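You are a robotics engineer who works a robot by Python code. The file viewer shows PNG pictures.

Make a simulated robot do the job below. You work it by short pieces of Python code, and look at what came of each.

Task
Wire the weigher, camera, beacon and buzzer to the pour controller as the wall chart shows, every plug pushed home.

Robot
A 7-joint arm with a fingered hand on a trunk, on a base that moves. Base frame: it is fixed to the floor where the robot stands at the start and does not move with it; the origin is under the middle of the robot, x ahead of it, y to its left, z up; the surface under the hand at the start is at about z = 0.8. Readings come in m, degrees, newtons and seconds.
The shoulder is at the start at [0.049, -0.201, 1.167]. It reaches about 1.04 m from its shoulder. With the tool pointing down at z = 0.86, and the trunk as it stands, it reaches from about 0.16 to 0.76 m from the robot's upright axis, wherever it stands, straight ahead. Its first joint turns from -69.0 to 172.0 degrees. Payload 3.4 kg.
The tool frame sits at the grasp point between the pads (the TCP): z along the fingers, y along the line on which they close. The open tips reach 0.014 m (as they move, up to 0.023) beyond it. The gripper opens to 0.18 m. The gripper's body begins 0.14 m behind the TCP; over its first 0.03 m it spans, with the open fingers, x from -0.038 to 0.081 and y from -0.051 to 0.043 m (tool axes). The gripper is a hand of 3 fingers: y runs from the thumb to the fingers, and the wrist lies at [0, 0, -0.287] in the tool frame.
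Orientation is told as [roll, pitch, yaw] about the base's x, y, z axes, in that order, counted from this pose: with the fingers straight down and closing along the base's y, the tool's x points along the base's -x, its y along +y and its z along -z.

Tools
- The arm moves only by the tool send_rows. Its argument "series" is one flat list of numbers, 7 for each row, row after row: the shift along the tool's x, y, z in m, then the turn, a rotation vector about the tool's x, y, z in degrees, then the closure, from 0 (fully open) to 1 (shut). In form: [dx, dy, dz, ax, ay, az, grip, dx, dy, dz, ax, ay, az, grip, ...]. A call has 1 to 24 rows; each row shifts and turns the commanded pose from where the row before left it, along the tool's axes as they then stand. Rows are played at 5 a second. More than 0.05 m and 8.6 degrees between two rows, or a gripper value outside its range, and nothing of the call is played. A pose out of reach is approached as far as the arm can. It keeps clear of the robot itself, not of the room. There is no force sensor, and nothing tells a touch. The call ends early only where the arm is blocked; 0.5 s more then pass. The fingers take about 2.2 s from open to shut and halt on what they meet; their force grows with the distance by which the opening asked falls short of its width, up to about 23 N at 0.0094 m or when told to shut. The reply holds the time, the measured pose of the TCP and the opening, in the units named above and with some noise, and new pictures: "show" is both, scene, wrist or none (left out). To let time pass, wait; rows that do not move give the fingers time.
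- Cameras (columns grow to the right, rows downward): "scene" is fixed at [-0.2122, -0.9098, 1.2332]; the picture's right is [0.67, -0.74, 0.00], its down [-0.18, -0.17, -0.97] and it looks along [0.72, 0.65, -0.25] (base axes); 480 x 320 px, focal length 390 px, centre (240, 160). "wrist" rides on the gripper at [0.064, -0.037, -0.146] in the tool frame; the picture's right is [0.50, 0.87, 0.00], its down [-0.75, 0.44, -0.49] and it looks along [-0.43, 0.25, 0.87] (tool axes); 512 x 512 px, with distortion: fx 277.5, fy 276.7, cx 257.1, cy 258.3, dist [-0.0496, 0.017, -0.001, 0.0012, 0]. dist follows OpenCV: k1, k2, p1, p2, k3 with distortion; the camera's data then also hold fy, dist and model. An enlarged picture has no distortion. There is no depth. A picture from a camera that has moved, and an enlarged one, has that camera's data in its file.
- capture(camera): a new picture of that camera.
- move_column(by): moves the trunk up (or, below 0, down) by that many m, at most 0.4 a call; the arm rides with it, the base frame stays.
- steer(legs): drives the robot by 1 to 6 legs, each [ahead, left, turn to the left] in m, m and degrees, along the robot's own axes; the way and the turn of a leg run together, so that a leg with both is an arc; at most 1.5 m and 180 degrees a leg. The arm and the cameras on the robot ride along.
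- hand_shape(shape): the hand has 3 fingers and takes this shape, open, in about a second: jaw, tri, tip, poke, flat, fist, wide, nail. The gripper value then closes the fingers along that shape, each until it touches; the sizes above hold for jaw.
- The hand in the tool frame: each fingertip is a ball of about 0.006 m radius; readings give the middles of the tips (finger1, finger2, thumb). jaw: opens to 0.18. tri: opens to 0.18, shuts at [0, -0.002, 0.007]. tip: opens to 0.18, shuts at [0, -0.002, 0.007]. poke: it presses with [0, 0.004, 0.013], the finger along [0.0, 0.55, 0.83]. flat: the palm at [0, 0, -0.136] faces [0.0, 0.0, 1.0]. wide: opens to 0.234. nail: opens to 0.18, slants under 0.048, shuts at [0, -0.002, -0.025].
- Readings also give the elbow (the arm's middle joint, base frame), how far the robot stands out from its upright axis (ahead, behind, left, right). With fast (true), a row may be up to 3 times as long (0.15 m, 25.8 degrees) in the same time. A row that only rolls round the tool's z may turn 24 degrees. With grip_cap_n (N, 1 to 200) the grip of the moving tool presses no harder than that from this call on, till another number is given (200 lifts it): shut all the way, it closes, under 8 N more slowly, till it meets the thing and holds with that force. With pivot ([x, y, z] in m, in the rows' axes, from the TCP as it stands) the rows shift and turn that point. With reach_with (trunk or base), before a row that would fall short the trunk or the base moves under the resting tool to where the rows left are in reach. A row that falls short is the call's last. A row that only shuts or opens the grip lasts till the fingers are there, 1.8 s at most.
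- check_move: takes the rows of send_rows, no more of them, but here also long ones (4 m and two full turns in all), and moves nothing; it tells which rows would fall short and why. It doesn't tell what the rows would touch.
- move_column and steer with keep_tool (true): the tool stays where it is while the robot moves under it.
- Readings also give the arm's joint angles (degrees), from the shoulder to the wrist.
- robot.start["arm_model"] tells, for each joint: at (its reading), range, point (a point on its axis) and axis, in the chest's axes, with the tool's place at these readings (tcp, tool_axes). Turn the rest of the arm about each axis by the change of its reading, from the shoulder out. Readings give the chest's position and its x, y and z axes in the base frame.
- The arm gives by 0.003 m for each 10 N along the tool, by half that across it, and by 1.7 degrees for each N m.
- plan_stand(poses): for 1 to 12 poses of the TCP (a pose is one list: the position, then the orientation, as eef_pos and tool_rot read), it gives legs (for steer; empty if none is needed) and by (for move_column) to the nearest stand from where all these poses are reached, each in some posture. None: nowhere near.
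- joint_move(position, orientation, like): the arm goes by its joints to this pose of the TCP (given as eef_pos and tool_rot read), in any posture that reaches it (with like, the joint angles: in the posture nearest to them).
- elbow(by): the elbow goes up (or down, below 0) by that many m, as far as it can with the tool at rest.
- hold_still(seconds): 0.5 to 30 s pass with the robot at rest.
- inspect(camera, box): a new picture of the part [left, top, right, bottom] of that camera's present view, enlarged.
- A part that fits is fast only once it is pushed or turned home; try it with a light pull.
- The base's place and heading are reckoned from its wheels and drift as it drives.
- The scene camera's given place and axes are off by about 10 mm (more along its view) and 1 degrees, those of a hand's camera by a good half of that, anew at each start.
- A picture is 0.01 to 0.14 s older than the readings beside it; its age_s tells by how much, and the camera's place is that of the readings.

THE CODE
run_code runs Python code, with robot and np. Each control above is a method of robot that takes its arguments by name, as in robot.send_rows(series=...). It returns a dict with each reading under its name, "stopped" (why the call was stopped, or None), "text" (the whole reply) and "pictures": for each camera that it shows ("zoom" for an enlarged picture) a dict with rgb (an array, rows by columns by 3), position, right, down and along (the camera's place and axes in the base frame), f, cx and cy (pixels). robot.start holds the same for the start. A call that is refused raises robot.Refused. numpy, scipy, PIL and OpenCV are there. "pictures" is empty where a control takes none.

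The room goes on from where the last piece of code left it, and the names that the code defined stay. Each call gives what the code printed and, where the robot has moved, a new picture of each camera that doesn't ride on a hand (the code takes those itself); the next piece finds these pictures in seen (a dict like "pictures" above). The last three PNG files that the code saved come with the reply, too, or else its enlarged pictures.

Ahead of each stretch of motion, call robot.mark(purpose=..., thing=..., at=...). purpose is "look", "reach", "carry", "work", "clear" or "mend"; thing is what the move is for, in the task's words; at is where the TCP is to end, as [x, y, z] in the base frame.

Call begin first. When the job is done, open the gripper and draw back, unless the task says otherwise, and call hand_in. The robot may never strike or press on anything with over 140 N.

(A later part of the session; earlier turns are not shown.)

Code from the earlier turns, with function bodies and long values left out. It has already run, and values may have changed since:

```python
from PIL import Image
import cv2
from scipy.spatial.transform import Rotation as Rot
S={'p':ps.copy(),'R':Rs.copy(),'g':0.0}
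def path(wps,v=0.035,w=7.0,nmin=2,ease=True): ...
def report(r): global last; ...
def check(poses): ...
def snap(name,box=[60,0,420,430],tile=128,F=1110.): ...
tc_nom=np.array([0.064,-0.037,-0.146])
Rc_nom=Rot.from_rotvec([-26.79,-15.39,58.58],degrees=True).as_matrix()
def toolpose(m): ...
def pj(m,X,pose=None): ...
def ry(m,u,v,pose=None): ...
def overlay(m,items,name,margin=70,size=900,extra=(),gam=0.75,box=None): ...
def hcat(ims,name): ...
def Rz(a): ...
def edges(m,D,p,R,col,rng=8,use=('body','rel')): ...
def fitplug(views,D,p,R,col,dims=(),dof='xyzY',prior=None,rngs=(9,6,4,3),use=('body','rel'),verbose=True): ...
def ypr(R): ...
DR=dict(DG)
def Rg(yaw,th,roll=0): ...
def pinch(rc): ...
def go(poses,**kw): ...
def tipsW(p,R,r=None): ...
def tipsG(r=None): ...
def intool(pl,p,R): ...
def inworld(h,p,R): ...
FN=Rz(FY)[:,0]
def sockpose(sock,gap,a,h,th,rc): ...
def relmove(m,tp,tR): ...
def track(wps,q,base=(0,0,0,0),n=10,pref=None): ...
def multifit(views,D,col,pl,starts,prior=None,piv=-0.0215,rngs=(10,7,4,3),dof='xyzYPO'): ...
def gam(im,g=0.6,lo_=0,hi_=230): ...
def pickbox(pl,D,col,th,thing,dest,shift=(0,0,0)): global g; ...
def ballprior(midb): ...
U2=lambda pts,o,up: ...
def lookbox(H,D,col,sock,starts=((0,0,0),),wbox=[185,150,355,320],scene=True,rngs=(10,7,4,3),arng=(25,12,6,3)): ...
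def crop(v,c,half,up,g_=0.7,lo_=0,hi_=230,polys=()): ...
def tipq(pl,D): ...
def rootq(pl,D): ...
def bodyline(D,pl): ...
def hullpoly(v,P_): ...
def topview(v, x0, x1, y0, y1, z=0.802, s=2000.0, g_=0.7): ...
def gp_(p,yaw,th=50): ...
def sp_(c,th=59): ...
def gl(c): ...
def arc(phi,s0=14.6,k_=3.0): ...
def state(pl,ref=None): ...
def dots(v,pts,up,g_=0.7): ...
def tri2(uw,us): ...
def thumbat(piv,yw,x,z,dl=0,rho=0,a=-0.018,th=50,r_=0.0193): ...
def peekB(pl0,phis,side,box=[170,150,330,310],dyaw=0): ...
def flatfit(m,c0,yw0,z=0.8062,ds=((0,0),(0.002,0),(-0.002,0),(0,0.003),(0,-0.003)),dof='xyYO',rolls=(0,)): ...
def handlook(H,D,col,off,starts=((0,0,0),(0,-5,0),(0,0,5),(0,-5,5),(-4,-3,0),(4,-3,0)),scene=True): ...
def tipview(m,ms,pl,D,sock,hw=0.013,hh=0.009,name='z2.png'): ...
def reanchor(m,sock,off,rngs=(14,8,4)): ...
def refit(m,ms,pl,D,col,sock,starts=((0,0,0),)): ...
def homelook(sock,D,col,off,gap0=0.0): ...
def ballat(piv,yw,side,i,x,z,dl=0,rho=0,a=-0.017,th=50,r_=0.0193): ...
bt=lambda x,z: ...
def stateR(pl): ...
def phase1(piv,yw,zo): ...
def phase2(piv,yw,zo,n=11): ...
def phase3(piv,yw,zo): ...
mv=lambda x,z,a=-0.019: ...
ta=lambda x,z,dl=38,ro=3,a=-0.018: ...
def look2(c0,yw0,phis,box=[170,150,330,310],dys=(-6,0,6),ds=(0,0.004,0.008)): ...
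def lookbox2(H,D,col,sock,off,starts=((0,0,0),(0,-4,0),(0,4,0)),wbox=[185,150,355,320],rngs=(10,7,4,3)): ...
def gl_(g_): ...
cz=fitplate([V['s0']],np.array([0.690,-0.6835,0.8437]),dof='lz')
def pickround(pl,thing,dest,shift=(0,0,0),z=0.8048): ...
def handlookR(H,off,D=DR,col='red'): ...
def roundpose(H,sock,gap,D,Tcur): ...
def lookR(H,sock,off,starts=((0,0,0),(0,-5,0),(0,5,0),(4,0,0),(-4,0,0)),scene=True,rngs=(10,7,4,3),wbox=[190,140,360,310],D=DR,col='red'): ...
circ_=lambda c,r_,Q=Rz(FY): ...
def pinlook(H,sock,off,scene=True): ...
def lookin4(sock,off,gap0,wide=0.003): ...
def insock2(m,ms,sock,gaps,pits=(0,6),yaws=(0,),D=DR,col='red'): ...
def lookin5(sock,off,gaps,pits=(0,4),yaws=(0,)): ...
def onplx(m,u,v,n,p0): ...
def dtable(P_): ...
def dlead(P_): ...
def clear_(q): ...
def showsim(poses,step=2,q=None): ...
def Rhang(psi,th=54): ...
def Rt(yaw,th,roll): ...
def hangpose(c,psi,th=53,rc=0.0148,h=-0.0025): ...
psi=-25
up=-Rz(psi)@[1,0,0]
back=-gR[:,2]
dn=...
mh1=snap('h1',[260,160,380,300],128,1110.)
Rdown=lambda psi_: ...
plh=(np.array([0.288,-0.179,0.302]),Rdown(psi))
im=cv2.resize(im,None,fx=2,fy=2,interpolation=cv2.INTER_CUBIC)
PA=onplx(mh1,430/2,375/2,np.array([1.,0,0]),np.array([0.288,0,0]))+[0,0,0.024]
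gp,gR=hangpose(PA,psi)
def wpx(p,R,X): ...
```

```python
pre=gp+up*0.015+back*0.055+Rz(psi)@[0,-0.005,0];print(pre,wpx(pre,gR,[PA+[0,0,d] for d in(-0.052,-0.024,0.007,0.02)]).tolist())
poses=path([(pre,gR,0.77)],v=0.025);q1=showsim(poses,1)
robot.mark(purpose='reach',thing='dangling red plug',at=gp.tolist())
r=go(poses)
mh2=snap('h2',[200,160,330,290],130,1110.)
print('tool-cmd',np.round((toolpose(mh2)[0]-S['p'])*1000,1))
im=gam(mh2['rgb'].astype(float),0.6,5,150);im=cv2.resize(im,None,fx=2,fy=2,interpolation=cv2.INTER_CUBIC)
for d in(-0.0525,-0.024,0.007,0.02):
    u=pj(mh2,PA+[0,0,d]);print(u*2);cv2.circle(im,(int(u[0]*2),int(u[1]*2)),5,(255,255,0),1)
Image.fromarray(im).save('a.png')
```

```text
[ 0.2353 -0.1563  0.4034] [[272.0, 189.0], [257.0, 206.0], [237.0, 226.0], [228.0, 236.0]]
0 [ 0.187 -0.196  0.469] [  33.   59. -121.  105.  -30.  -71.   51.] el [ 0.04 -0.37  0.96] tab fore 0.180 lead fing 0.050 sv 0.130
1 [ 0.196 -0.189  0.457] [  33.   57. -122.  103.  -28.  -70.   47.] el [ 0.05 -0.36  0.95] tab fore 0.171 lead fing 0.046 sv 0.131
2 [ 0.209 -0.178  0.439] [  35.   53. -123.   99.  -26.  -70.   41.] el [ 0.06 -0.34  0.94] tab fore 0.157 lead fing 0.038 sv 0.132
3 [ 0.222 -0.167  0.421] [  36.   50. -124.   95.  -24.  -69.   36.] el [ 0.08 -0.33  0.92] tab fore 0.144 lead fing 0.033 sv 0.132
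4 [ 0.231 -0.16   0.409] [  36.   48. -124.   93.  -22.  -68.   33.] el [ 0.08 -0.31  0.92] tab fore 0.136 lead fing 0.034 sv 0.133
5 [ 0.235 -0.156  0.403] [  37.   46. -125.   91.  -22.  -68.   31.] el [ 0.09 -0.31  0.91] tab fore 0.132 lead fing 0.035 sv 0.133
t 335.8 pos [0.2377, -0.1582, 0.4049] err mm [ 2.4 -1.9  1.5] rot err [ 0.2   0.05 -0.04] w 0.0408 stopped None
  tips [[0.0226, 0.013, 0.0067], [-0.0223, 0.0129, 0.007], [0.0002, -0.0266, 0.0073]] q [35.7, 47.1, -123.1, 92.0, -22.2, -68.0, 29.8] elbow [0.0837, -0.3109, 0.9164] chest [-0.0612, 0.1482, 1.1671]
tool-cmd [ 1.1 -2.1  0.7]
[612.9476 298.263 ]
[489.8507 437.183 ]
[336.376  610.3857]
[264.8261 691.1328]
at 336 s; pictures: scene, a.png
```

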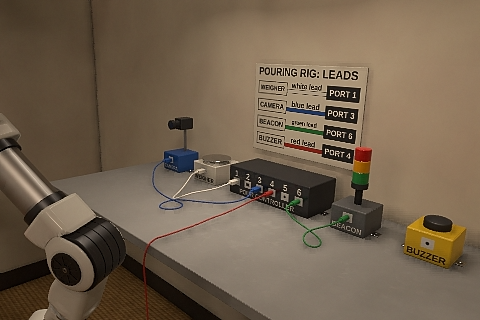

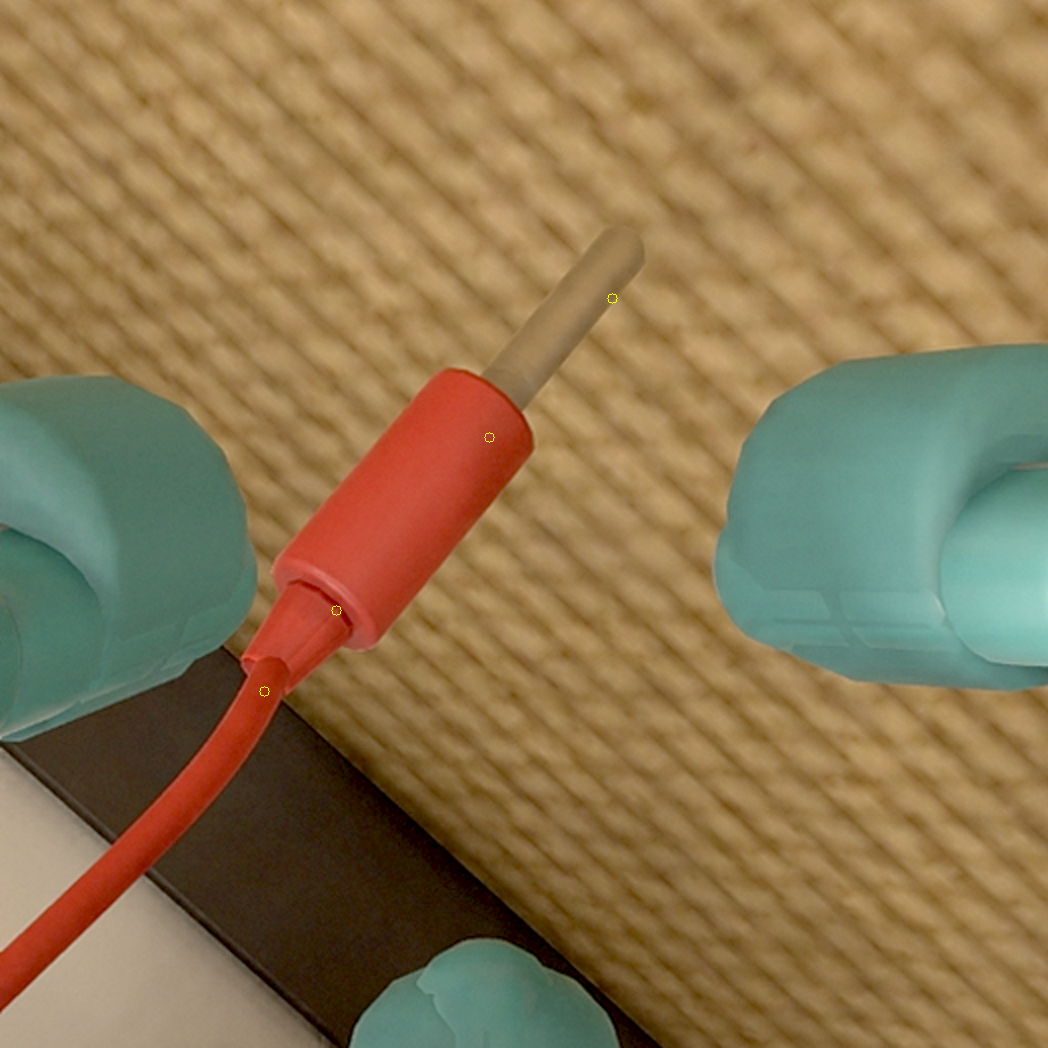

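```python
Qh=Rdown(psi)
def toQ(m,Q=Qh,cmdframe=True):
    n=dict(m);pos=np.array(m['position'])-((toolpose(m)[0]-m['cmd'][0]) if cmdframe else 0)
    n['position']=Q.T@pos
    for k in('right','down','along'): n[k]=Q.T@np.array(m[k])
    return n
def tri_(ms_,uvs):
    A=np.zeros((3,3));b=np.zeros(3);rs=[]
    for m_,(u,v) in zip(ms_,uvs):
        o,d=ry(m_,u,v);M_=np.eye(3)-np.outer(d,d);A+=M_;b+=M_@o;rs.append((o,M_))
    X=np.linalg.solve(A,b);return X,[round(float(np.linalg.norm(M_@(X-o)))*1000,2) for o,M_ in rs]
print('tip',tri_([mh1,mh2],[(479/2,199/2),(622/2,248/2)]))
for cf in(False,True):
    v1,v2=toQ(mh1,cmdframe=cf),toQ(mh2,cmdframe=cf)
    X,_=tri_([v1,v2],[(479/2,199/2),(622/2,248/2)])
    o,d=ry(v2,489/2,408/2);s0=(X-[0.0275,0,0]-o)@d
    for views in([v2],[v1,v2]):
        plq=multifit(views,DR,'red',(o+d*s0,np.eye(3)),[(0,0,0),(0,5,0),(0,-5,0),(5,0,0),(-5,0,0)],None,rngs=(14,9,6,3),dof='xyzYP')
        print(cf,len(views),Qh@plq[0],Qh@plq[1][:,0])
v2g=dict(v2);v2g['rgb']=gam(v2['rgb'].astype(float),0.6,5,150);v1g=dict(v1);v1g['rgb']=gam(v1['rgb'].astype(float),0.6,5,150)
hcat([overlay(v2g,[(DR,*plq)],None,40,800),overlay(v1g,[(DR,*plq)],None,40,800)],'z1.png')
```

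```text
tip (array([ 0.2631, -0.1776,  0.3248]), [0.25, 0.25])
  n 184 [-0.3362  0.0414 -0.3313] [ 5.9  9.5 -0.4]
  n 183 [-0.3362  0.0414 -0.3313] [ 5.9  9.4 -0.4]
  n 183 [-0.3362  0.0414 -0.3312] [ 5.9  9.4 -0.1]
  n 183 [-0.3362  0.0414 -0.3313] [ 5.9  9.4 -0. ]
False 1 [ 0.2827 -0.1775  0.3362] [-0.1925 -0.023  -0.981 ]
  n 218 [-0.3366  0.0415 -0.331 ] [ 6.1  9.7 -0. ]
  n 216 [-0.3365  0.0415 -0.3311] [ 6.1  9.7 -0.1]
  n 214 [-0.3365  0.0415 -0.3312] [ 6.   9.7 -0.4]
  n 213 [-0.3365  0.0414 -0.3312] [ 6.   9.7 -0.5]
False 2 [ 0.2825 -0.1775  0.3366] [-0.1973 -0.0229 -0.9801]
  n 184 [-0.3355  0.04   -0.3294] [ 5.9  9.4 -0.1]
  n 177 [-0.336   0.04   -0.3294] [ 4.8  7.  -0.1]
  n 174 [-0.336   0.04   -0.3294] [4.6 6.7 0. ]
  n 174 [-0.336   0.0399 -0.3295] [ 3.9  5.1 -0.1]
True 1 [ 0.2816 -0.1754  0.3355] [-0.1912 -0.023  -0.9813]
  n 196 [-0.3353  0.0398 -0.3297] [ 6.   9.5 -0.1]
  n 191 [-0.3351  0.0398 -0.3298] [ 6.   9.4 -0. ]
  n 186 [-0.3356  0.0397 -0.3299] [ 4.3  5.9 -0. ]
  n 185 [-0.3355  0.0398 -0.3298] [ 5.2  7.8 -0.2]
True 2 [ 0.282  -0.1754  0.3353] [-0.1936 -0.0237 -0.9808]
at 336 s; pictures: z1.png
```

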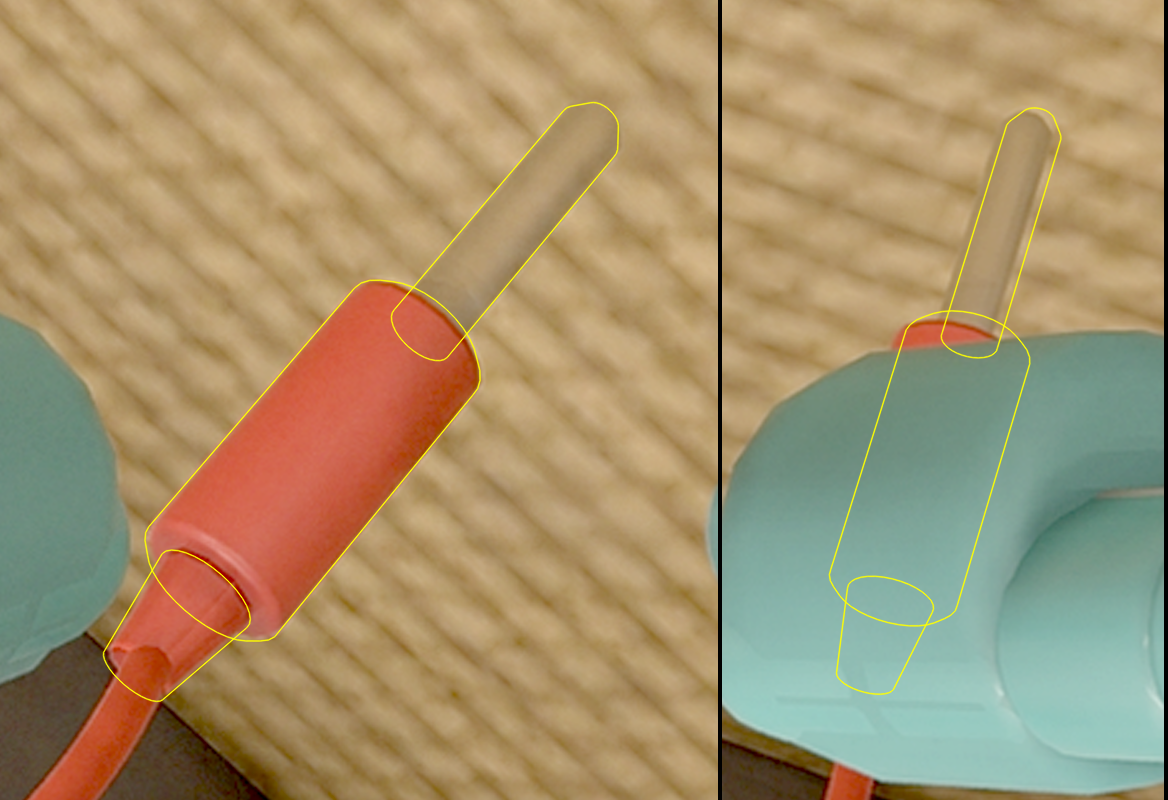

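```python
def hanggrasp(plq,a=-0.024,h=-0.0025,th=53,rc=0.0148):
    f=plq[1][:,0];l=np.cross([0,0,1],f);l/=np.linalg.norm(l);Rp=Qh@np.c_[f,l,np.cross(f,l)];P_=Qh@plq[0]
    T=Rp@Rg(0,th);return P_+Rp@[a,0,h]-T@pinch(rc),T,(P_,Rp)
gp,gR,plw=hanggrasp(plq);print(gp,np.round(gR[:,2],2))
robot.mark(purpose='reach',thing='dangling red plug',at=gp.tolist())
poses=path([(gp,gR,0.82)],v=0.016);q1=showsim(poses,2)
r=go(poses);tipsG()
mh3=snap('h3',[200,180,330,310],130,1110.)
print('tool-cmd',np.round((toolpose(mh3)[0]-S['p'])*1000,1))
v3=toQ(mh3,cmdframe=False);v2=toQ(mh2,cmdframe=False)
pl0=(plq[0]+Qh.T@(toolpose(mh2)[0]-mh2['cmd'][0]),plq[1])
for views in([v3],[v2,v3]):
    pl3=multifit(views,DR,'red',pl0,[(0,0,0),(0,4,0),(0,-4,0)],None,rngs=(16,10,6,3),dof='xyzYP')
    _,_,(P_,Rp)=hanggrasp(pl3);print(len(views),P_,Rp[:,0],'balls',np.round((tipsW(*toolpose(mh3))-P_)@Rp*1000,1).tolist())
def lit(v): 
    n=dict(v);n['rgb']=gam(v['rgb'].astype(float),0.6,5,150);return n
hcat([overlay(lit(v3),[(DR,*pl3)],None,80,800),overlay(lit(v2),[(DR,*pl3)],None,40,800)],'z1.png')
```

```text
[ 0.28   -0.1715  0.3614] [ 0.38 -0.28 -0.88]
0 [ 0.239 -0.158  0.4  ] [  36.   47. -123.   92.  -21.  -67.   29.] el [ 0.09 -0.31  0.91] tab fore 0.129 lead fing 0.031 sv 0.131
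2 [ 0.258 -0.164  0.382] [  39.   46. -123.   89.  -13.  -62.   24.] el [ 0.1  -0.31  0.92] tab fore 0.103 lead fing 0.015 sv 0.127
4 [ 0.276 -0.17   0.365] [  41.   44. -123.   86.   -5.  -57.   18.] el [ 0.12 -0.29  0.91] tab fore 0.074 lead fing 0.008 sv 0.124
5 [ 0.28  -0.171  0.361] [  42.   43. -123.   85.   -4.  -56.   17.] el [ 0.12 -0.29  0.91] tab fore 0.069 lead fing 0.009 sv 0.123
t 337.5 pos [0.2822, -0.1733, 0.3622] err mm [ 2.2 -1.8  0.8] rot err [-0.05 -0.03  0.12] w 0.0344 stopped None
  tips [[0.0197, 0.0116, 0.0067], [-0.0203, 0.0106, 0.0071], [-0.0002, -0.0223, 0.0069]] q [41.2, 43.3, -121.7, 84.8, -3.9, -56.2, 16.7] elbow [0.1209, -0.2956, 0.9164] chest [-0.0607, 0.1484, 1.1671]
   r [22.9 22.9 22.3] z [6.7 7.1 6.9] tang [ 0.2  1.  -0.2]
tool-cmd [ 1.9 -1.1  1.5]
  n 200 [-0.3345  0.0387 -0.3338] [ 6.2 10.3 -0.2]
  n 198 [-0.3345  0.0387 -0.3338] [ 6.2 10.2 -0.1]
  n 198 [-0.3345  0.0387 -0.3338] [ 6.2 10.2 -0.1]
1 [ 0.2862 -0.1761  0.3345] [-0.2062 -0.0209 -0.9783] balls [[-7.6, 1.4, 24.3], [-28.9, -17.7, -3.7], [-28.4, 20.8, -2.9]]
  n 200 [-0.3418  0.0436 -0.3262] [ 6.2  9.2 -0.1]
  n 193 [-0.3418  0.0436 -0.3261] [ 6.4  9.6 -0.1]
  n 162 [-0.3404  0.0428 -0.3279] [ 3.3  3.5 -0.2]
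2 [ 0.2772 -0.1773  0.3418] [-0.1897 -0.0285 -0.9814] balls [[-2.6, -4.2, 15.5], [-23.3, -23.4, -12.8], [-22.9, 15.2, -12.0]]
at 337 s; pictures: scene, z1.png
```

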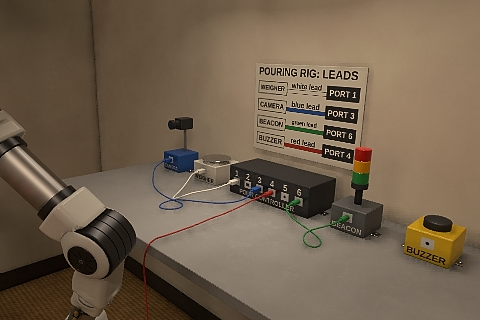

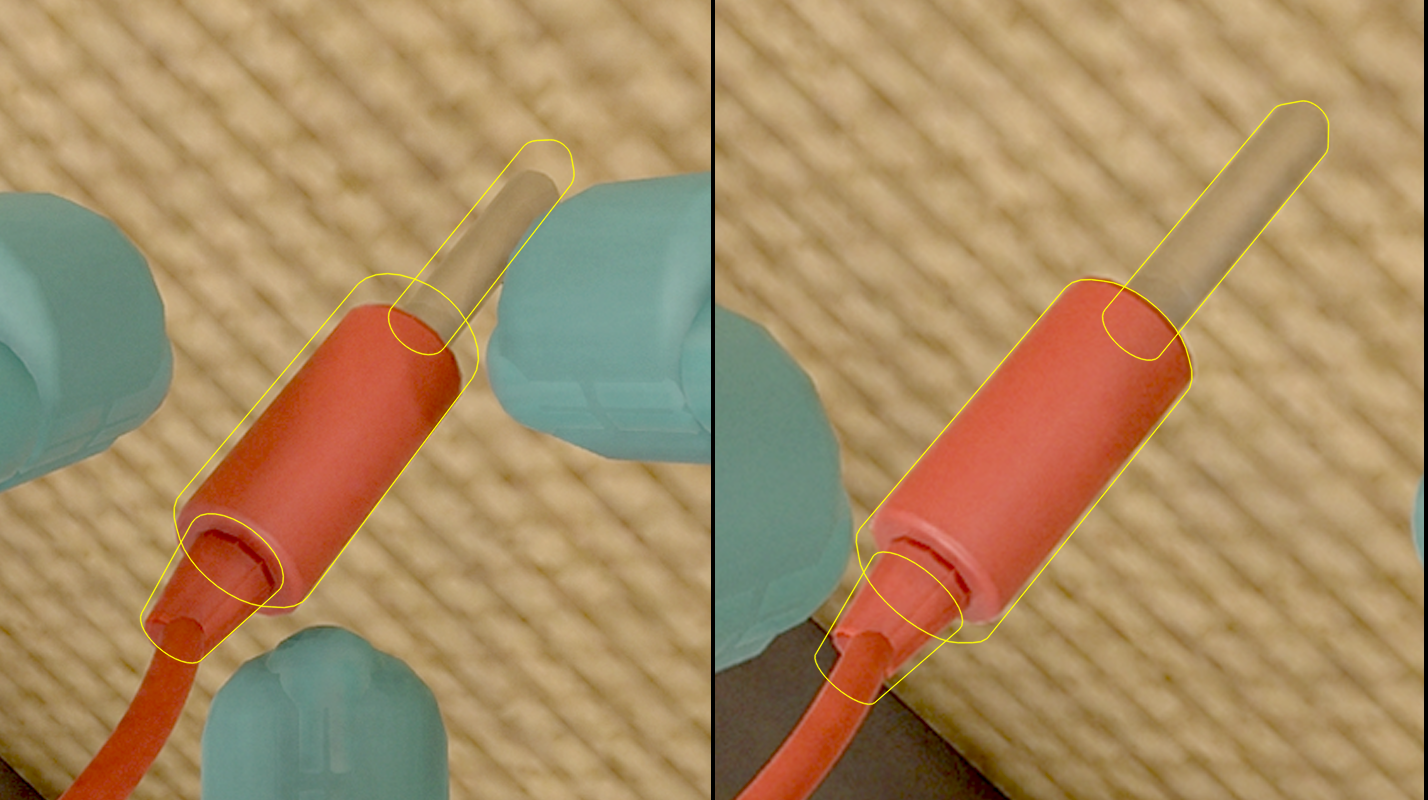

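```python
pl3=multifit([v3],DR,'red',pl0,[(0,0,0)],None,rngs=(16,10,6,3),dof='xyzYP')
tp,tR,plw=hanggrasp(pl3,h=-0.002);gp,gR=relmove(mh3,tp,tR);print(np.round((gp-S['p'])@plw[1]*1000,1),np.round(Rot.from_matrix(gR@S['R'].T).as_rotvec(degrees=True),1))
robot.mark(purpose='reach',thing='dangling red plug',at=gp.tolist())
r=go([((S['p']+gp)/2,gR,0.845),(gp,gR,0.87),(gp,gR,0.89),(gp,gR,0.91),(gp,gR,0.95),(gp,gR,0.95)],grip_cap_n=4);tipsG()
def hanglook(H0,name,bright=150):
    m=snap(name,[200,180,330,310],130,1110.);p,R=toolpose(m);P_,Rp=inworld(H0,p,R);v=toQ(m,Rp,cmdframe=False)
    tw=tipsW(p,R)@Rp;midb=(tw[1]+tw[2])/2;pr=lambda P2,Q:np.repeat(((midb-P2)@Q)[1]/0.0012,12)
    pq=multifit([v],DR,'red',(Rp.T@P_,np.eye(3)),[(0,0,0),(0,6,0),(0,-6,0),(0,-12,0),(5,0,0),(-5,0,0)],pr,rngs=(14,9,6,3),dof='xyzYP')
    print('  balls',np.round((tw-pq[0])@pq[1]*1000,1).tolist())
    n=dict(v);n['rgb']=gam(v['rgb'].astype(float),0.6,5,bright);hcat([overlay(n,[(DR,*pq)],None,90,900)],'z1.png')
    return intool((Rp@pq[0],Rp@pq[1]),p,R),m
H0=intool(plw,tp,tR);H,mh4=hanglook(H0,'h4')
```

```text
n 198 [-0.3345  0.0387 -0.3338] [ 6.2 10.2 -0.1]
[ 1.6 -1.6 -2.1] [ 0.2  0.8 -0.2]
t 339.8 pos [0.2851, -0.1712, 0.3597] err mm [ 2.9 -0.3  0.5] rot err [-0.09  0.03  0.34] w 0.0157 stopped None
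  tips [[0.0059, 0.0041, 0.0052], [-0.009, 0.007, 0.0072], [-0.0001, -0.0142, 0.0051]] q [41.6, 42.9, -121.7, 84.3, -2.5, -55.4, 15.7] elbow [0.1232, -0.2903, 0.9133] chest [-0.0607, 0.1485, 1.1671]
   r [ 7.2 11.4 14.2] z [5.2 7.2 5.1] tang [ 0.6 -1.6 -0.1]
  n 70 [-0.3818  0.0804 -0.2729] [ 2.7 -6.  -0. ]
  n 43 [-0.3815  0.0791 -0.2693] [ 1. -0. -0.]
  n 40 [-0.3825  0.0777 -0.2721] [-2.3 -6.4 -0. ]
  n 37 [-0.3829  0.0773 -0.2704] [-3.5 -4.9  0. ]
  balls [[-18.5, -2.4, 11.8], [-23.1, -12.1, 0.9], [-25.4, 10.8, -0.3]]
at 340 s; pictures: scene, z1.png
```

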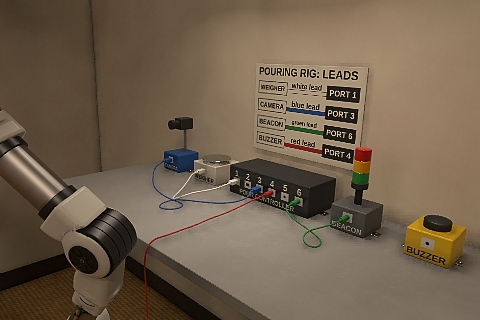

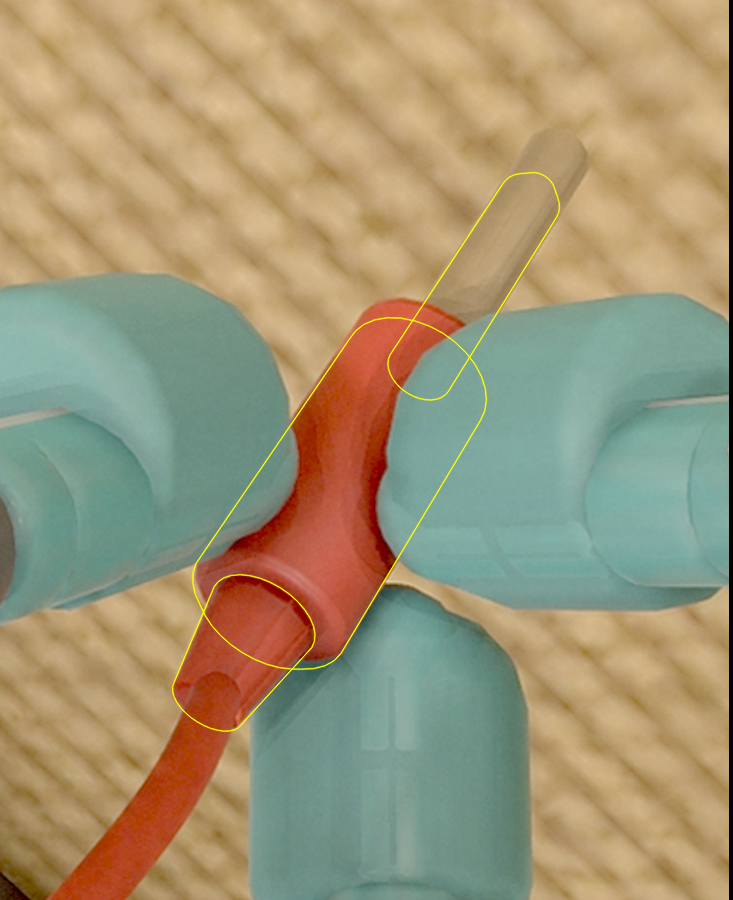

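```python
def hangfit(m,H0,bright=150,pits=(4,0,-5,-10),shifts=(0,0.003),yaws=(0,4,-4)):
    p,R=toolpose(m);P_,Rp=inworld(H0,p,R);v=toQ(m,Rp,cmdframe=False)
    tw=np.array([p+R@t for t in m['tips']])@Rp;midb=(tw[1]+tw[2])/2;pr=lambda P2,Q:np.repeat(((midb-P2)@Q)[1]/0.0012,12);res=[]
    for s_ in shifts:
      for pt in pits:
        for yw in yaws:
            Q=Rot.from_euler('ZY',[yw,-pt],degrees=True).as_matrix();c=Rp.T@P_+[-0.024+s_,0,0]
            try: _,p_,R2=fitplug([v],DR,c+Q[:,0]*0.024,Q,'red',dof='xyzYP',use=('body','rel','pin'),rngs=(16,10,6,3),prior=pr,verbose=False)
            except Exception: continue
            res.append((sum(e[6] for e in edges(v,DR,p_,R2,'red',1.3,('body','rel','pin'))),p_,R2))
    res.sort(key=lambda t:-t[0])
    for n,p_,R2 in res[:4]: print('  n %.0f'%n,np.round((p_-Rp.T@P_)*1000,1),np.round(ypr(R2),1))
    pq=res[0][1:];print('  balls',np.round((tw-pq[0])@pq[1]*1000,1).tolist())
    n=dict(v);n['rgb']=gam(v['rgb'].astype(float),0.6,5,bright);hcat([overlay(n,[(DR,*pq)],None,90,900)],'z1.png')
    return intool((Rp@pq[0],Rp@pq[1]),p,R)
H=hangfit(mh4,H0)
```

```text
n 107 [ 1.1  4.1 -0.7] [ 6.3 -0.2 -0.1]
  n 106 [ 1.1  4.1 -0.7] [ 6.3 -0.2 -0.1]
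  n 106 [ 1.1  4.1 -0.7] [ 6.3 -0.2 -0.3]
  n 105 [ 1.1  4.1 -0.7] [ 6.3 -0.2 -0. ]
  balls [[-18.3, -2.7, 11.4], [-24.7, -12.0, 1.0], [-25.6, 11.0, 0.0]]
at 340 s; pictures: z1.png
```

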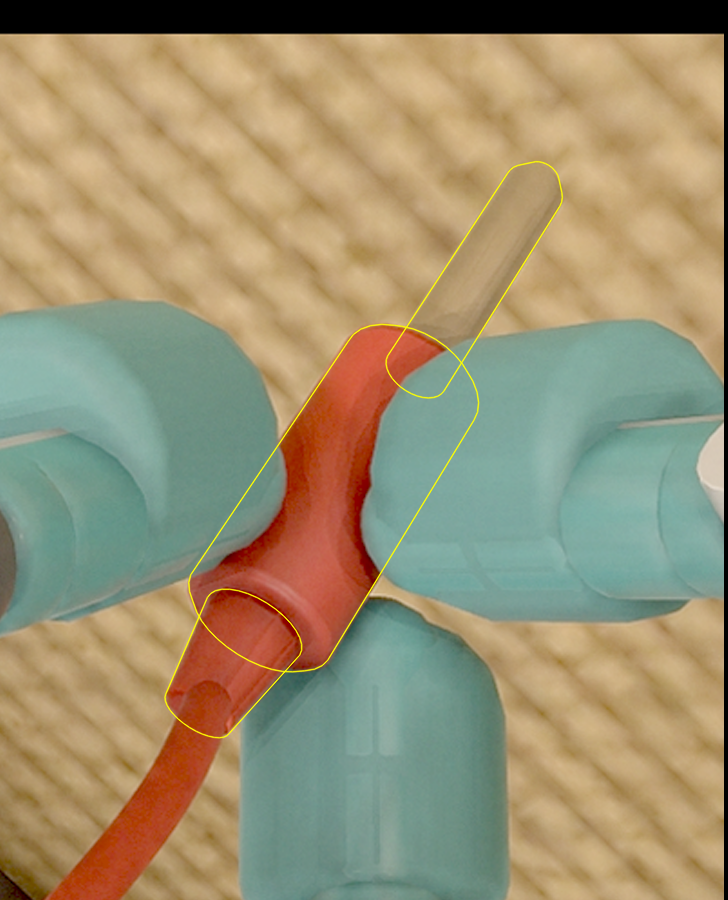

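```python
r=robot.hold_still(seconds=2);report(r);tipsG()
mh5=snap('h5',[200,180,330,310],130,1110.)
H1=hangfit(mh5,H,pits=(0,),shifts=(0,),yaws=(0,))
a=gam(mh4['rgb'].astype(float),0.6,5,150);b=gam(mh5['rgb'].astype(float),0.6,5,150)
h_,w_=min(a.shape[0],b.shape[0]),min(a.shape[1],b.shape[1])
Image.fromarray(cv2.resize(np.clip(128+2*(a[:h_,:w_].astype(int)-b[:h_,:w_]),0,255).astype(np.uint8),None,fx=2,fy=2)).save('a.png')
```

```text
t 341.8 pos [0.2851, -0.1712, 0.3597] err mm [ 2.9 -0.3  0.5] rot err [-0.09  0.03  0.34] w 0.017 stopped None
  tips [[0.0059, 0.0041, 0.0052], [-0.0103, 0.0062, 0.0061], [0.0002, -0.015, 0.0067]] q [41.6, 42.9, -121.7, 84.3, -2.5, -55.4, 15.7] elbow [0.1232, -0.2903, 0.9133] chest [-0.0607, 0.1485, 1.1671]
   r [ 7.2 12.  15. ] z [5.2 6.1 6.7] tang [ 0.6 -0.2  0.2]
  n 102 [-0.6 -0.5  0.3] [-2.6  0.8  0. ]
  balls [[-17.5, -3.0, 11.4], [-25.3, -12.4, 0.5], [-24.3, 11.2, -1.0]]
at 342 s; pictures: scene, z1.png, a.png
```

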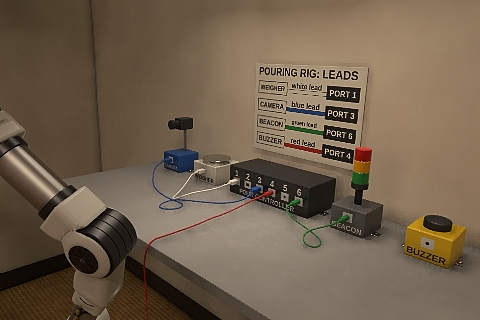

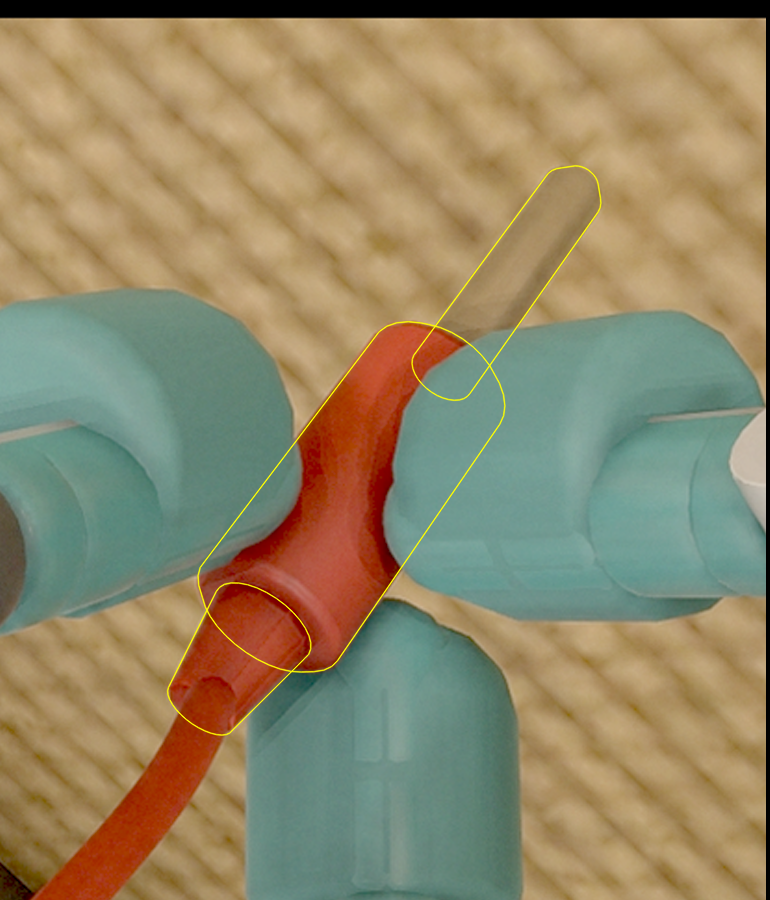

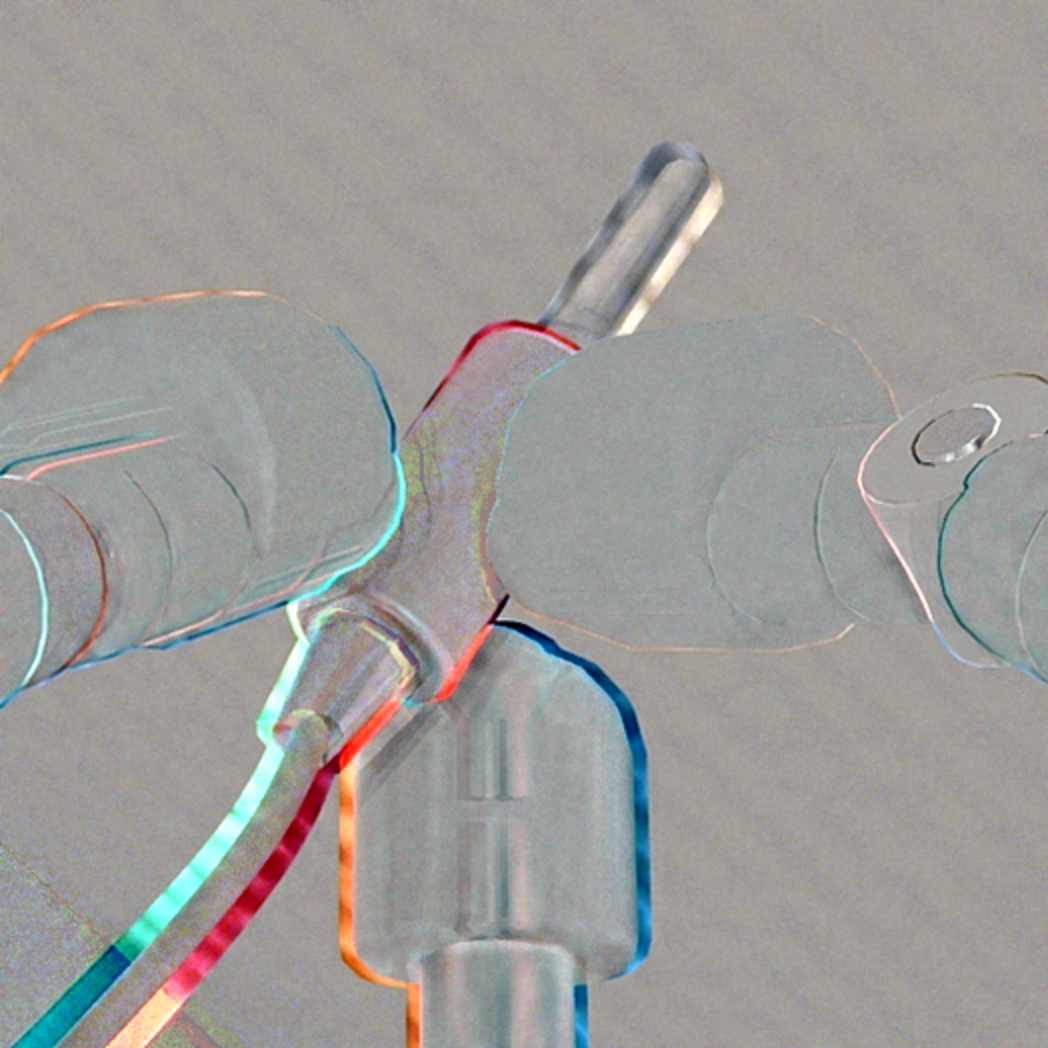

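```python
H=H1
print(np.round(S['R'][:,2],2),np.round(Rot.from_matrix(Rt(-35,28,-180).T@S['R']).as_rotvec(degrees=True),1))
upw=[([0.235,-0.145,0.43],Rt(-28,32,-150),0.95),([0.195,-0.135,0.52],Rt(-18,36,-95),0.95),([0.19,-0.19,0.62],Rt(-12,38,-45),0.95),([0.195,-0.33,0.75],Rt(-12,40,-15),0.95),([0.215,-0.41,0.87],Rt(-12,44,0),0.95),([0.30,-0.44,0.91],Rt(-10,48,0),0.95)]
poses=path(upw,v=0.03);q1=showsim(poses,2);print(len(poses),check(poses))
for P_,Q,_ in poses[::3]:
    a,b=inworld(H,P_,Q);print(np.round(a+b[:,0]*0.0285,3),np.round(b[:,0],2))
```

```text
[ 0.37 -0.28 -0.89] [  0.4   1.1 -11.6]
0 [ 0.279 -0.169  0.364] [  41.   44. -121.   86.   -3.  -56.   18.] el [ 0.12 -0.29  0.91] tab fore 0.070 lead fing 0.006 sv 0.123
2 [ 0.262 -0.158  0.387] [  38.   47. -117.   91.   -8.  -60.   29.] el [ 0.1  -0.31  0.92] tab fore 0.092 lead fing 0.014 sv 0.127
4 [ 0.244 -0.149  0.414] [  34.   50. -114.   97.  -14.  -65.   42.] el [ 0.07 -0.32  0.92] tab fore 0.115 lead fing 0.026 sv 0.130
6 [ 0.229 -0.143  0.441] [  30.   53. -110.  103.  -19.  -69.   55.] el [ 0.05 -0.34  0.93] tab fore 0.137 lead fing 0.032 sv 0.131
8 [ 0.214 -0.139  0.467] [  26.   56. -108.  107.  -24.  -71.   68.] el [ 0.03 -0.35  0.94] tab fore 0.157 lead fing 0.037 sv 0.130
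10 [ 0.201 -0.136  0.493] [  22.   59. -105.  112.  -28.  -72.   81.] el [ 0.01 -0.36  0.95] tab fore 0.174 lead fing 0.047 sv 0.128
12 [ 0.195 -0.135  0.521] [  19.   62. -103.  116.  -32.  -72.   94.] el [-0.   -0.37  0.96] tab hand 0.167 lead fing 0.060 sv 0.124
14 [ 0.193 -0.143  0.55 ] [  17.   67. -100.  121.  -34.  -71.  108.] el [-0.01 -0.39  0.99] tab hand 0.157 lead fing 0.066 sv 0.119
16 [ 0.191 -0.161  0.58 ] [ 15.  73. -98. 125. -37. -68. 123.] el [-0.02 -0.41  1.02] tab hand 0.149 lead fing 0.072 sv 0.112
18 [ 0.19  -0.185  0.612] [ 13.  80. -96. 129. -39. -65. 138.] el [-0.03 -0.42  1.07] tab fing 0.115 lead fing 0.060 sv 0.104
20 [ 0.19  -0.216  0.649] [ 13.  89. -95. 132. -42. -60. 152.] el [-0.04 -0.43  1.12] tab fing 0.084 lead fing 0.054 sv 0.095
22 [ 0.192 -0.264  0.689] [ 14. 100. -95. 133. -46. -52. 169.] el [-0.05 -0.43  1.2 ] tab fing 0.065 lead fing 0.073 sv 0.083
24 [ 0.194 -0.313  0.732] [ 17. 111. -95. 132. -52. -42. 187.] el [-0.07 -0.42  1.27] tab fing 0.061 lead fing 0.119 sv 0.071
26 [ 0.197 -0.352  0.779] [ 24. 121. -96. 131. -60. -32. 205.] el [-0.1  -0.4   1.33] tab fing 0.059 lead fing 0.159 sv 0.058
28 [ 0.205 -0.386  0.833] [ 35. 130. -95. 129. -71. -17. 224.] el [-0.16 -0.36  1.36] tab fing 0.071 lead fing 0.175 sv 0.037
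30 [ 0.218 -0.413  0.875] [ 64. 136. -98. 125. -82.   8. 234.] el [-0.26 -0.34  1.3 ] tab fing 0.088 lead fing 0.198 sv 0.021
32 [ 0.266 -0.433  0.901] [ 66. 132. -93. 121. -78.  12. 232.] el [-0.25 -0.36  1.28] tab fing 0.081 lead fing 0.207 sv 0.031
34 [ 0.3  -0.44  0.91] [ 64. 127. -89. 118. -79.  12. 235.] el [-0.22 -0.37  1.27] tab fing 0.085 lead fing 0.211 sv 0.030
35 every row is in reach
[ 0.273 -0.177  0.31 ] [-0.23 -0.05 -0.97]
[ 0.254 -0.153  0.345] [-0.08  0.13 -0.99]
[ 0.239 -0.136  0.387] [ 0.13  0.29 -0.95]
[ 0.227 -0.124  0.43 ] [ 0.34  0.4  -0.85]
[ 0.224 -0.118  0.477] [ 0.54  0.46 -0.71]
[ 0.229 -0.133  0.528] [ 0.72  0.43 -0.54]
[ 0.234 -0.171  0.582] [ 0.86  0.32 -0.4 ]
[ 0.239 -0.231  0.643] [ 0.93  0.19 -0.31]
[ 0.244 -0.31   0.709] [ 0.97  0.06 -0.25]
[ 0.252 -0.372  0.787] [ 0.98 -0.08 -0.2 ]
[ 0.27  -0.419  0.858] [ 0.98 -0.14 -0.14]
[ 0.342 -0.442  0.894] [ 0.99 -0.11 -0.08]
at 342 s; pictures: scene
```

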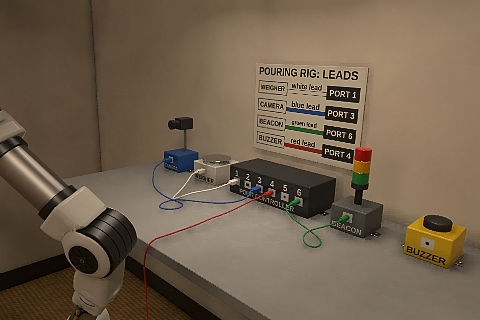

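```python
for ra,rb,rc_,rd in((-70,-55,-40,-15),(-85,-70,-50,-20)):
    upw=[([0.235,-0.145,0.43],Rt(-28,32,-150),0.95),([0.195,-0.145,0.52],Rt(-22,35,-110),0.95),([0.19,-0.22,0.63],Rt(-18,36,ra),0.95),([0.205,-0.33,0.77],Rt(-15,36,rb),0.95),([0.245,-0.36,0.885],Rt(-10,38,rc_),0.95),([0.40,-0.36,0.92],Rt(-8,46,rd),0.95)]
    poses=path(upw,v=0.03);q1=showsim(poses,3);print(len(poses))
    for P_,Q,_ in poses[::4]:
        a,b=inworld(H,P_,Q);tip=a+b[:,0]*0.0285;print('   ',np.round(tip,3),np.round(b[:,0],2),'%.3f'%dtable(tip)[0])
    tp,tR=sockpose(cz,0.04,-0.025,0,53,0.0125)
    for by in(-0.26,-0.32):
        print(by);track([('pre',tp-FN*0.05+[0,0,0.02],tR),('buzzer',tp,tR),('home',tp+FN*0.045,tR)],q1,np.array([-0.015,by,0,0]))
```

```text
0 [ 0.279 -0.168  0.363] [  41.   44. -121.   85.   -3.  -56.   18.] el [ 0.12 -0.29  0.91] tab fore 0.070 lead fing 0.006 sv 0.123
3 [ 0.254 -0.151  0.398] [  36.   48. -115.   94.  -11.  -63.   36.] el [ 0.09 -0.31  0.92] tab fore 0.103 lead fing 0.024 sv 0.129
6 [ 0.227 -0.145  0.443] [  30.   53. -110.  103.  -19.  -69.   55.] el [ 0.05 -0.34  0.93] tab fore 0.138 lead fing 0.032 sv 0.131
9 [ 0.2   -0.145  0.497] [  24.   60. -107.  113.  -26.  -73.   73.] el [ 0.02 -0.37  0.95] tab fore 0.169 lead fing 0.044 sv 0.129
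12 [ 0.192 -0.158  0.555] [  20.   68. -103.  123.  -30.  -73.   94.] el [-0.01 -0.39  0.99] tab hand 0.150 lead fing 0.060 sv 0.121
15 [ 0.19  -0.211  0.619] [  18.   82. -100.  131.  -34.  -65.  116.] el [-0.03 -0.43  1.08] tab fing 0.127 lead fing 0.063 sv 0.104
18 [ 0.193 -0.269  0.686] [ 19.  99. -98. 136. -36. -53. 130.] el [-0.05 -0.43  1.19] tab fing 0.076 lead fing 0.064 sv 0.084
21 [ 0.203 -0.324  0.758] [ 24. 116. -95. 137. -39. -35. 141.] el [-0.09 -0.41  1.3 ] tab fing 0.059 lead fing 0.096 sv 0.065
24 [ 0.224 -0.353  0.848] [ 32. 132. -90. 137. -37. -16. 149.] el [-0.15 -0.36  1.37] tab fing 0.063 lead fing 0.158 sv 0.066
27 [ 0.269 -0.36   0.898] [ 35. 134. -82. 136. -27.  -9. 156.] el [-0.16 -0.35  1.38] tab fing 0.077 lead fing 0.172 sv 0.077
30 [ 0.361 -0.36   0.918] [ 26. 127. -67. 132. -13. -14. 163.] el [-0.1  -0.37  1.36] tab fing 0.089 lead fing 0.157 sv 0.076
32 [ 0.4  -0.36  0.92] [ 21. 123. -59. 129.  -8. -17. 165.] el [-0.08 -0.39  1.35] tab fing 0.091 lead fing 0.165 sv 0.075
33
    [ 0.273 -0.177  0.309] [-0.23 -0.05 -0.97] 0.460
    [ 0.249 -0.144  0.357] [-0.01  0.19 -0.98] 0.414
    [ 0.225 -0.134  0.427] [ 0.26  0.36 -0.89] 0.351
    [ 0.222 -0.142  0.511] [ 0.55  0.44 -0.71] 0.269
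    [ 0.229 -0.213  0.605] [ 0.75  0.38 -0.54] 0.179
    [ 0.241 -0.295  0.699] [ 0.81  0.34 -0.48] 0.090
    [ 0.268 -0.34   0.817] [ 0.85  0.32 -0.41] 0.035
    [ 0.344 -0.35   0.884] [ 0.94  0.22 -0.27] 0.084
    [ 0.452 -0.355  0.903] [ 0.99  0.08 -0.14] 0.103
-0.26
   pre      [ 19.  83. -31. 103.  43. -28. 105.] err 0.000 sv 0.035 [-0.02 -0.69  1.11]
   buzzer   [ 31.  71. -34.  93.  48. -34.  90.] err 0.000 sv 0.051 [ 0.03 -0.67  1.05]
   home     [ 41.  63. -37.  84.  51. -38.  82.] err 0.000 sv 0.067 [ 0.07 -0.64  1.02]
-0.32
   pre      [ 22.  81. -35. 109.  33. -34. 115.] err 0.000 sv 0.044 [-0.01 -0.75  1.1 ]
   buzzer   [ 31.  70. -37. 100.  37. -38. 102.] err 0.000 sv 0.062 [ 0.03 -0.72  1.04]
   home     [ 40.  62. -40.  91.  41. -41.  94.] err 0.000 sv 0.078 [ 0.07 -0.7   1.02]
0 [ 0.279 -0.169  0.363] [  41.   44. -121.   85.   -3.  -56.   18.] el [ 0.12 -0.29  0.91] tab fore 0.069 lead fing 0.006 sv 0.123
3 [ 0.255 -0.151  0.397] [  36.   48. -116.   94.  -11.  -62.   35.] el [ 0.09 -0.31  0.92] tab fore 0.102 lead fing 0.023 sv 0.129
6 [ 0.229 -0.145  0.44 ] [  30.   53. -111.  103.  -19.  -68.   54.] el [ 0.05 -0.34  0.93] tab fore 0.137 lead fing 0.031 sv 0.131
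9 [ 0.202 -0.145  0.491] [  24.   59. -107.  112.  -26.  -72.   73.] el [ 0.02 -0.36  0.95] tab fore 0.167 lead fing 0.042 sv 0.130
12 [ 0.192 -0.158  0.553] [  21.   67. -104.  122.  -30.  -73.   89.] el [-0.   -0.39  0.99] tab fing 0.148 lead fing 0.059 sv 0.122
15 [ 0.19  -0.218  0.628] [  20.   85. -102.  132.  -34.  -64.  103.] el [-0.03 -0.43  1.1 ] tab fing 0.109 lead fing 0.069 sv 0.102
18 [ 0.194 -0.277  0.695] [  22.  102. -100.  136.  -37.  -51.  114.] el [-0.06 -0.43  1.21] tab fing 0.086 lead fing 0.074 sv 0.081
21 [ 0.204 -0.328  0.764] [ 27. 118. -97. 137. -38. -34. 124.] el [-0.1 -0.4  1.3] tab fing 0.062 lead fing 0.095 sv 0.064
24 [ 0.226 -0.355  0.853] [ 34. 132. -91. 138. -33. -15. 133.] el [-0.16 -0.36  1.37] tab fing 0.066 lead fing 0.153 sv 0.070
27 [ 0.272 -0.36   0.899] [ 36. 134. -83. 137. -21. -10. 141.] el [-0.16 -0.35  1.38] tab fing 0.077 lead fing 0.175 sv 0.079
30 [ 0.362 -0.36   0.918] [ 28. 126. -68. 133.  -7. -15. 150.] el [-0.11 -0.38  1.36] tab fing 0.087 lead fing 0.158 sv 0.075
32 [ 0.4  -0.36  0.92] [ 24. 122. -61. 131.  -1. -18. 152.] el [-0.08 -0.39  1.34] tab fing 0.090 lead fing 0.165 sv 0.072
33
    [ 0.274 -0.177  0.309] [-0.23 -0.05 -0.97] 0.460
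    [ 0.25  -0.145  0.356] [-0.02  0.18 -0.98] 0.416
    [ 0.226 -0.134  0.422] [ 0.26  0.36 -0.9 ] 0.355
    [ 0.22  -0.142  0.508] [ 0.5   0.44 -0.74] 0.273
    [ 0.224 -0.22   0.611] [ 0.64  0.44 -0.63] 0.175
    [ 0.237 -0.297  0.703] [ 0.7   0.43 -0.57] 0.090
    [ 0.267 -0.338  0.82 ] [ 0.78  0.4  -0.47] 0.038
    [ 0.345 -0.347  0.883] [ 0.91  0.28 -0.3 ] 0.083
    [ 0.452 -0.353  0.903] [ 0.98  0.13 -0.15] 0.103
-0.26
   pre      [ 19.  83. -32. 103.  43. -28. 105.] err 0.000 sv 0.035 [-0.02 -0.69  1.11]
   buzzer   [ 31.  71. -35.  93.  48. -34.  91.] err 0.000 sv 0.051 [ 0.03 -0.67  1.05]
   home     [ 41.  63. -38.  84.  51. -38.  82.] err 0.000 sv 0.067 [ 0.07 -0.64  1.03]
-0.32
   pre      [ 23.  81. -36. 109.  33. -34. 115.] err 0.000 sv 0.044 [-0.01 -0.75  1.1 ]
   buzzer   [ 32.  70. -38. 100.  37. -38. 102.] err 0.000 sv 0.062 [ 0.03 -0.72  1.04]
   home     [ 40.  63. -40.  91.  41. -40.  94.] err 0.000 sv 0.077 [ 0.07 -0.7   1.02]
at 342 s; pictures: none, as the robot has not moved
```

```python
upw=[([0.235,-0.145,0.43],Rt(-28,32,-150),0.95),([0.195,-0.145,0.52],Rt(-22,35,-110),0.95),([0.188,-0.215,0.63],Rt(-18,36,-70),0.95)]
robot.mark(purpose='carry',thing='red plug to the buzzer',at=[0.62,-0.68,0.86])
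r=go(path(upw,v=0.03));tipsG()
w=robot.capture(camera='wrist')['pictures']['wrist'];Image.fromarray(cv2.resize(gam(w['rgb'].astype(float),0.7,5,200),None,fx=2,fy=2,interpolation=cv2.INTER_CUBIC)).save('b.png')
z=robot.inspect(camera='scene',box=[20,200,200,320])['pictures']['zoom'];Image.fromarray(cv2.resize(gam(z['rgb'].astype(float),0.7,5,200),None,fx=2,fy=2,interpolation=cv2.INTER_CUBIC)).save('a.png')
```

```text
t 345.9 pos [0.1901, -0.2164, 0.6285] err mm [ 2.1 -1.4 -1.5] rot err [ 0.04 -0.12  0.09] w 0.0159 stopped None
  tips [[0.0076, 0.0041, 0.0068], [-0.0102, 0.006, 0.0069], [0.0002, -0.015, 0.0067]] q [17.1, 83.8, -98.7, 131.6, -34.8, -65.3, 118.3] elbow [-0.0342, -0.4269, 1.0965] chest [-0.0615, 0.1455, 1.1674]
   r [ 8.6 11.8 15. ] z [6.8 6.9 6.7] tang [-0.2 -0.1  0.2]
at 346 s; pictures: scene, b.png, a.png
```

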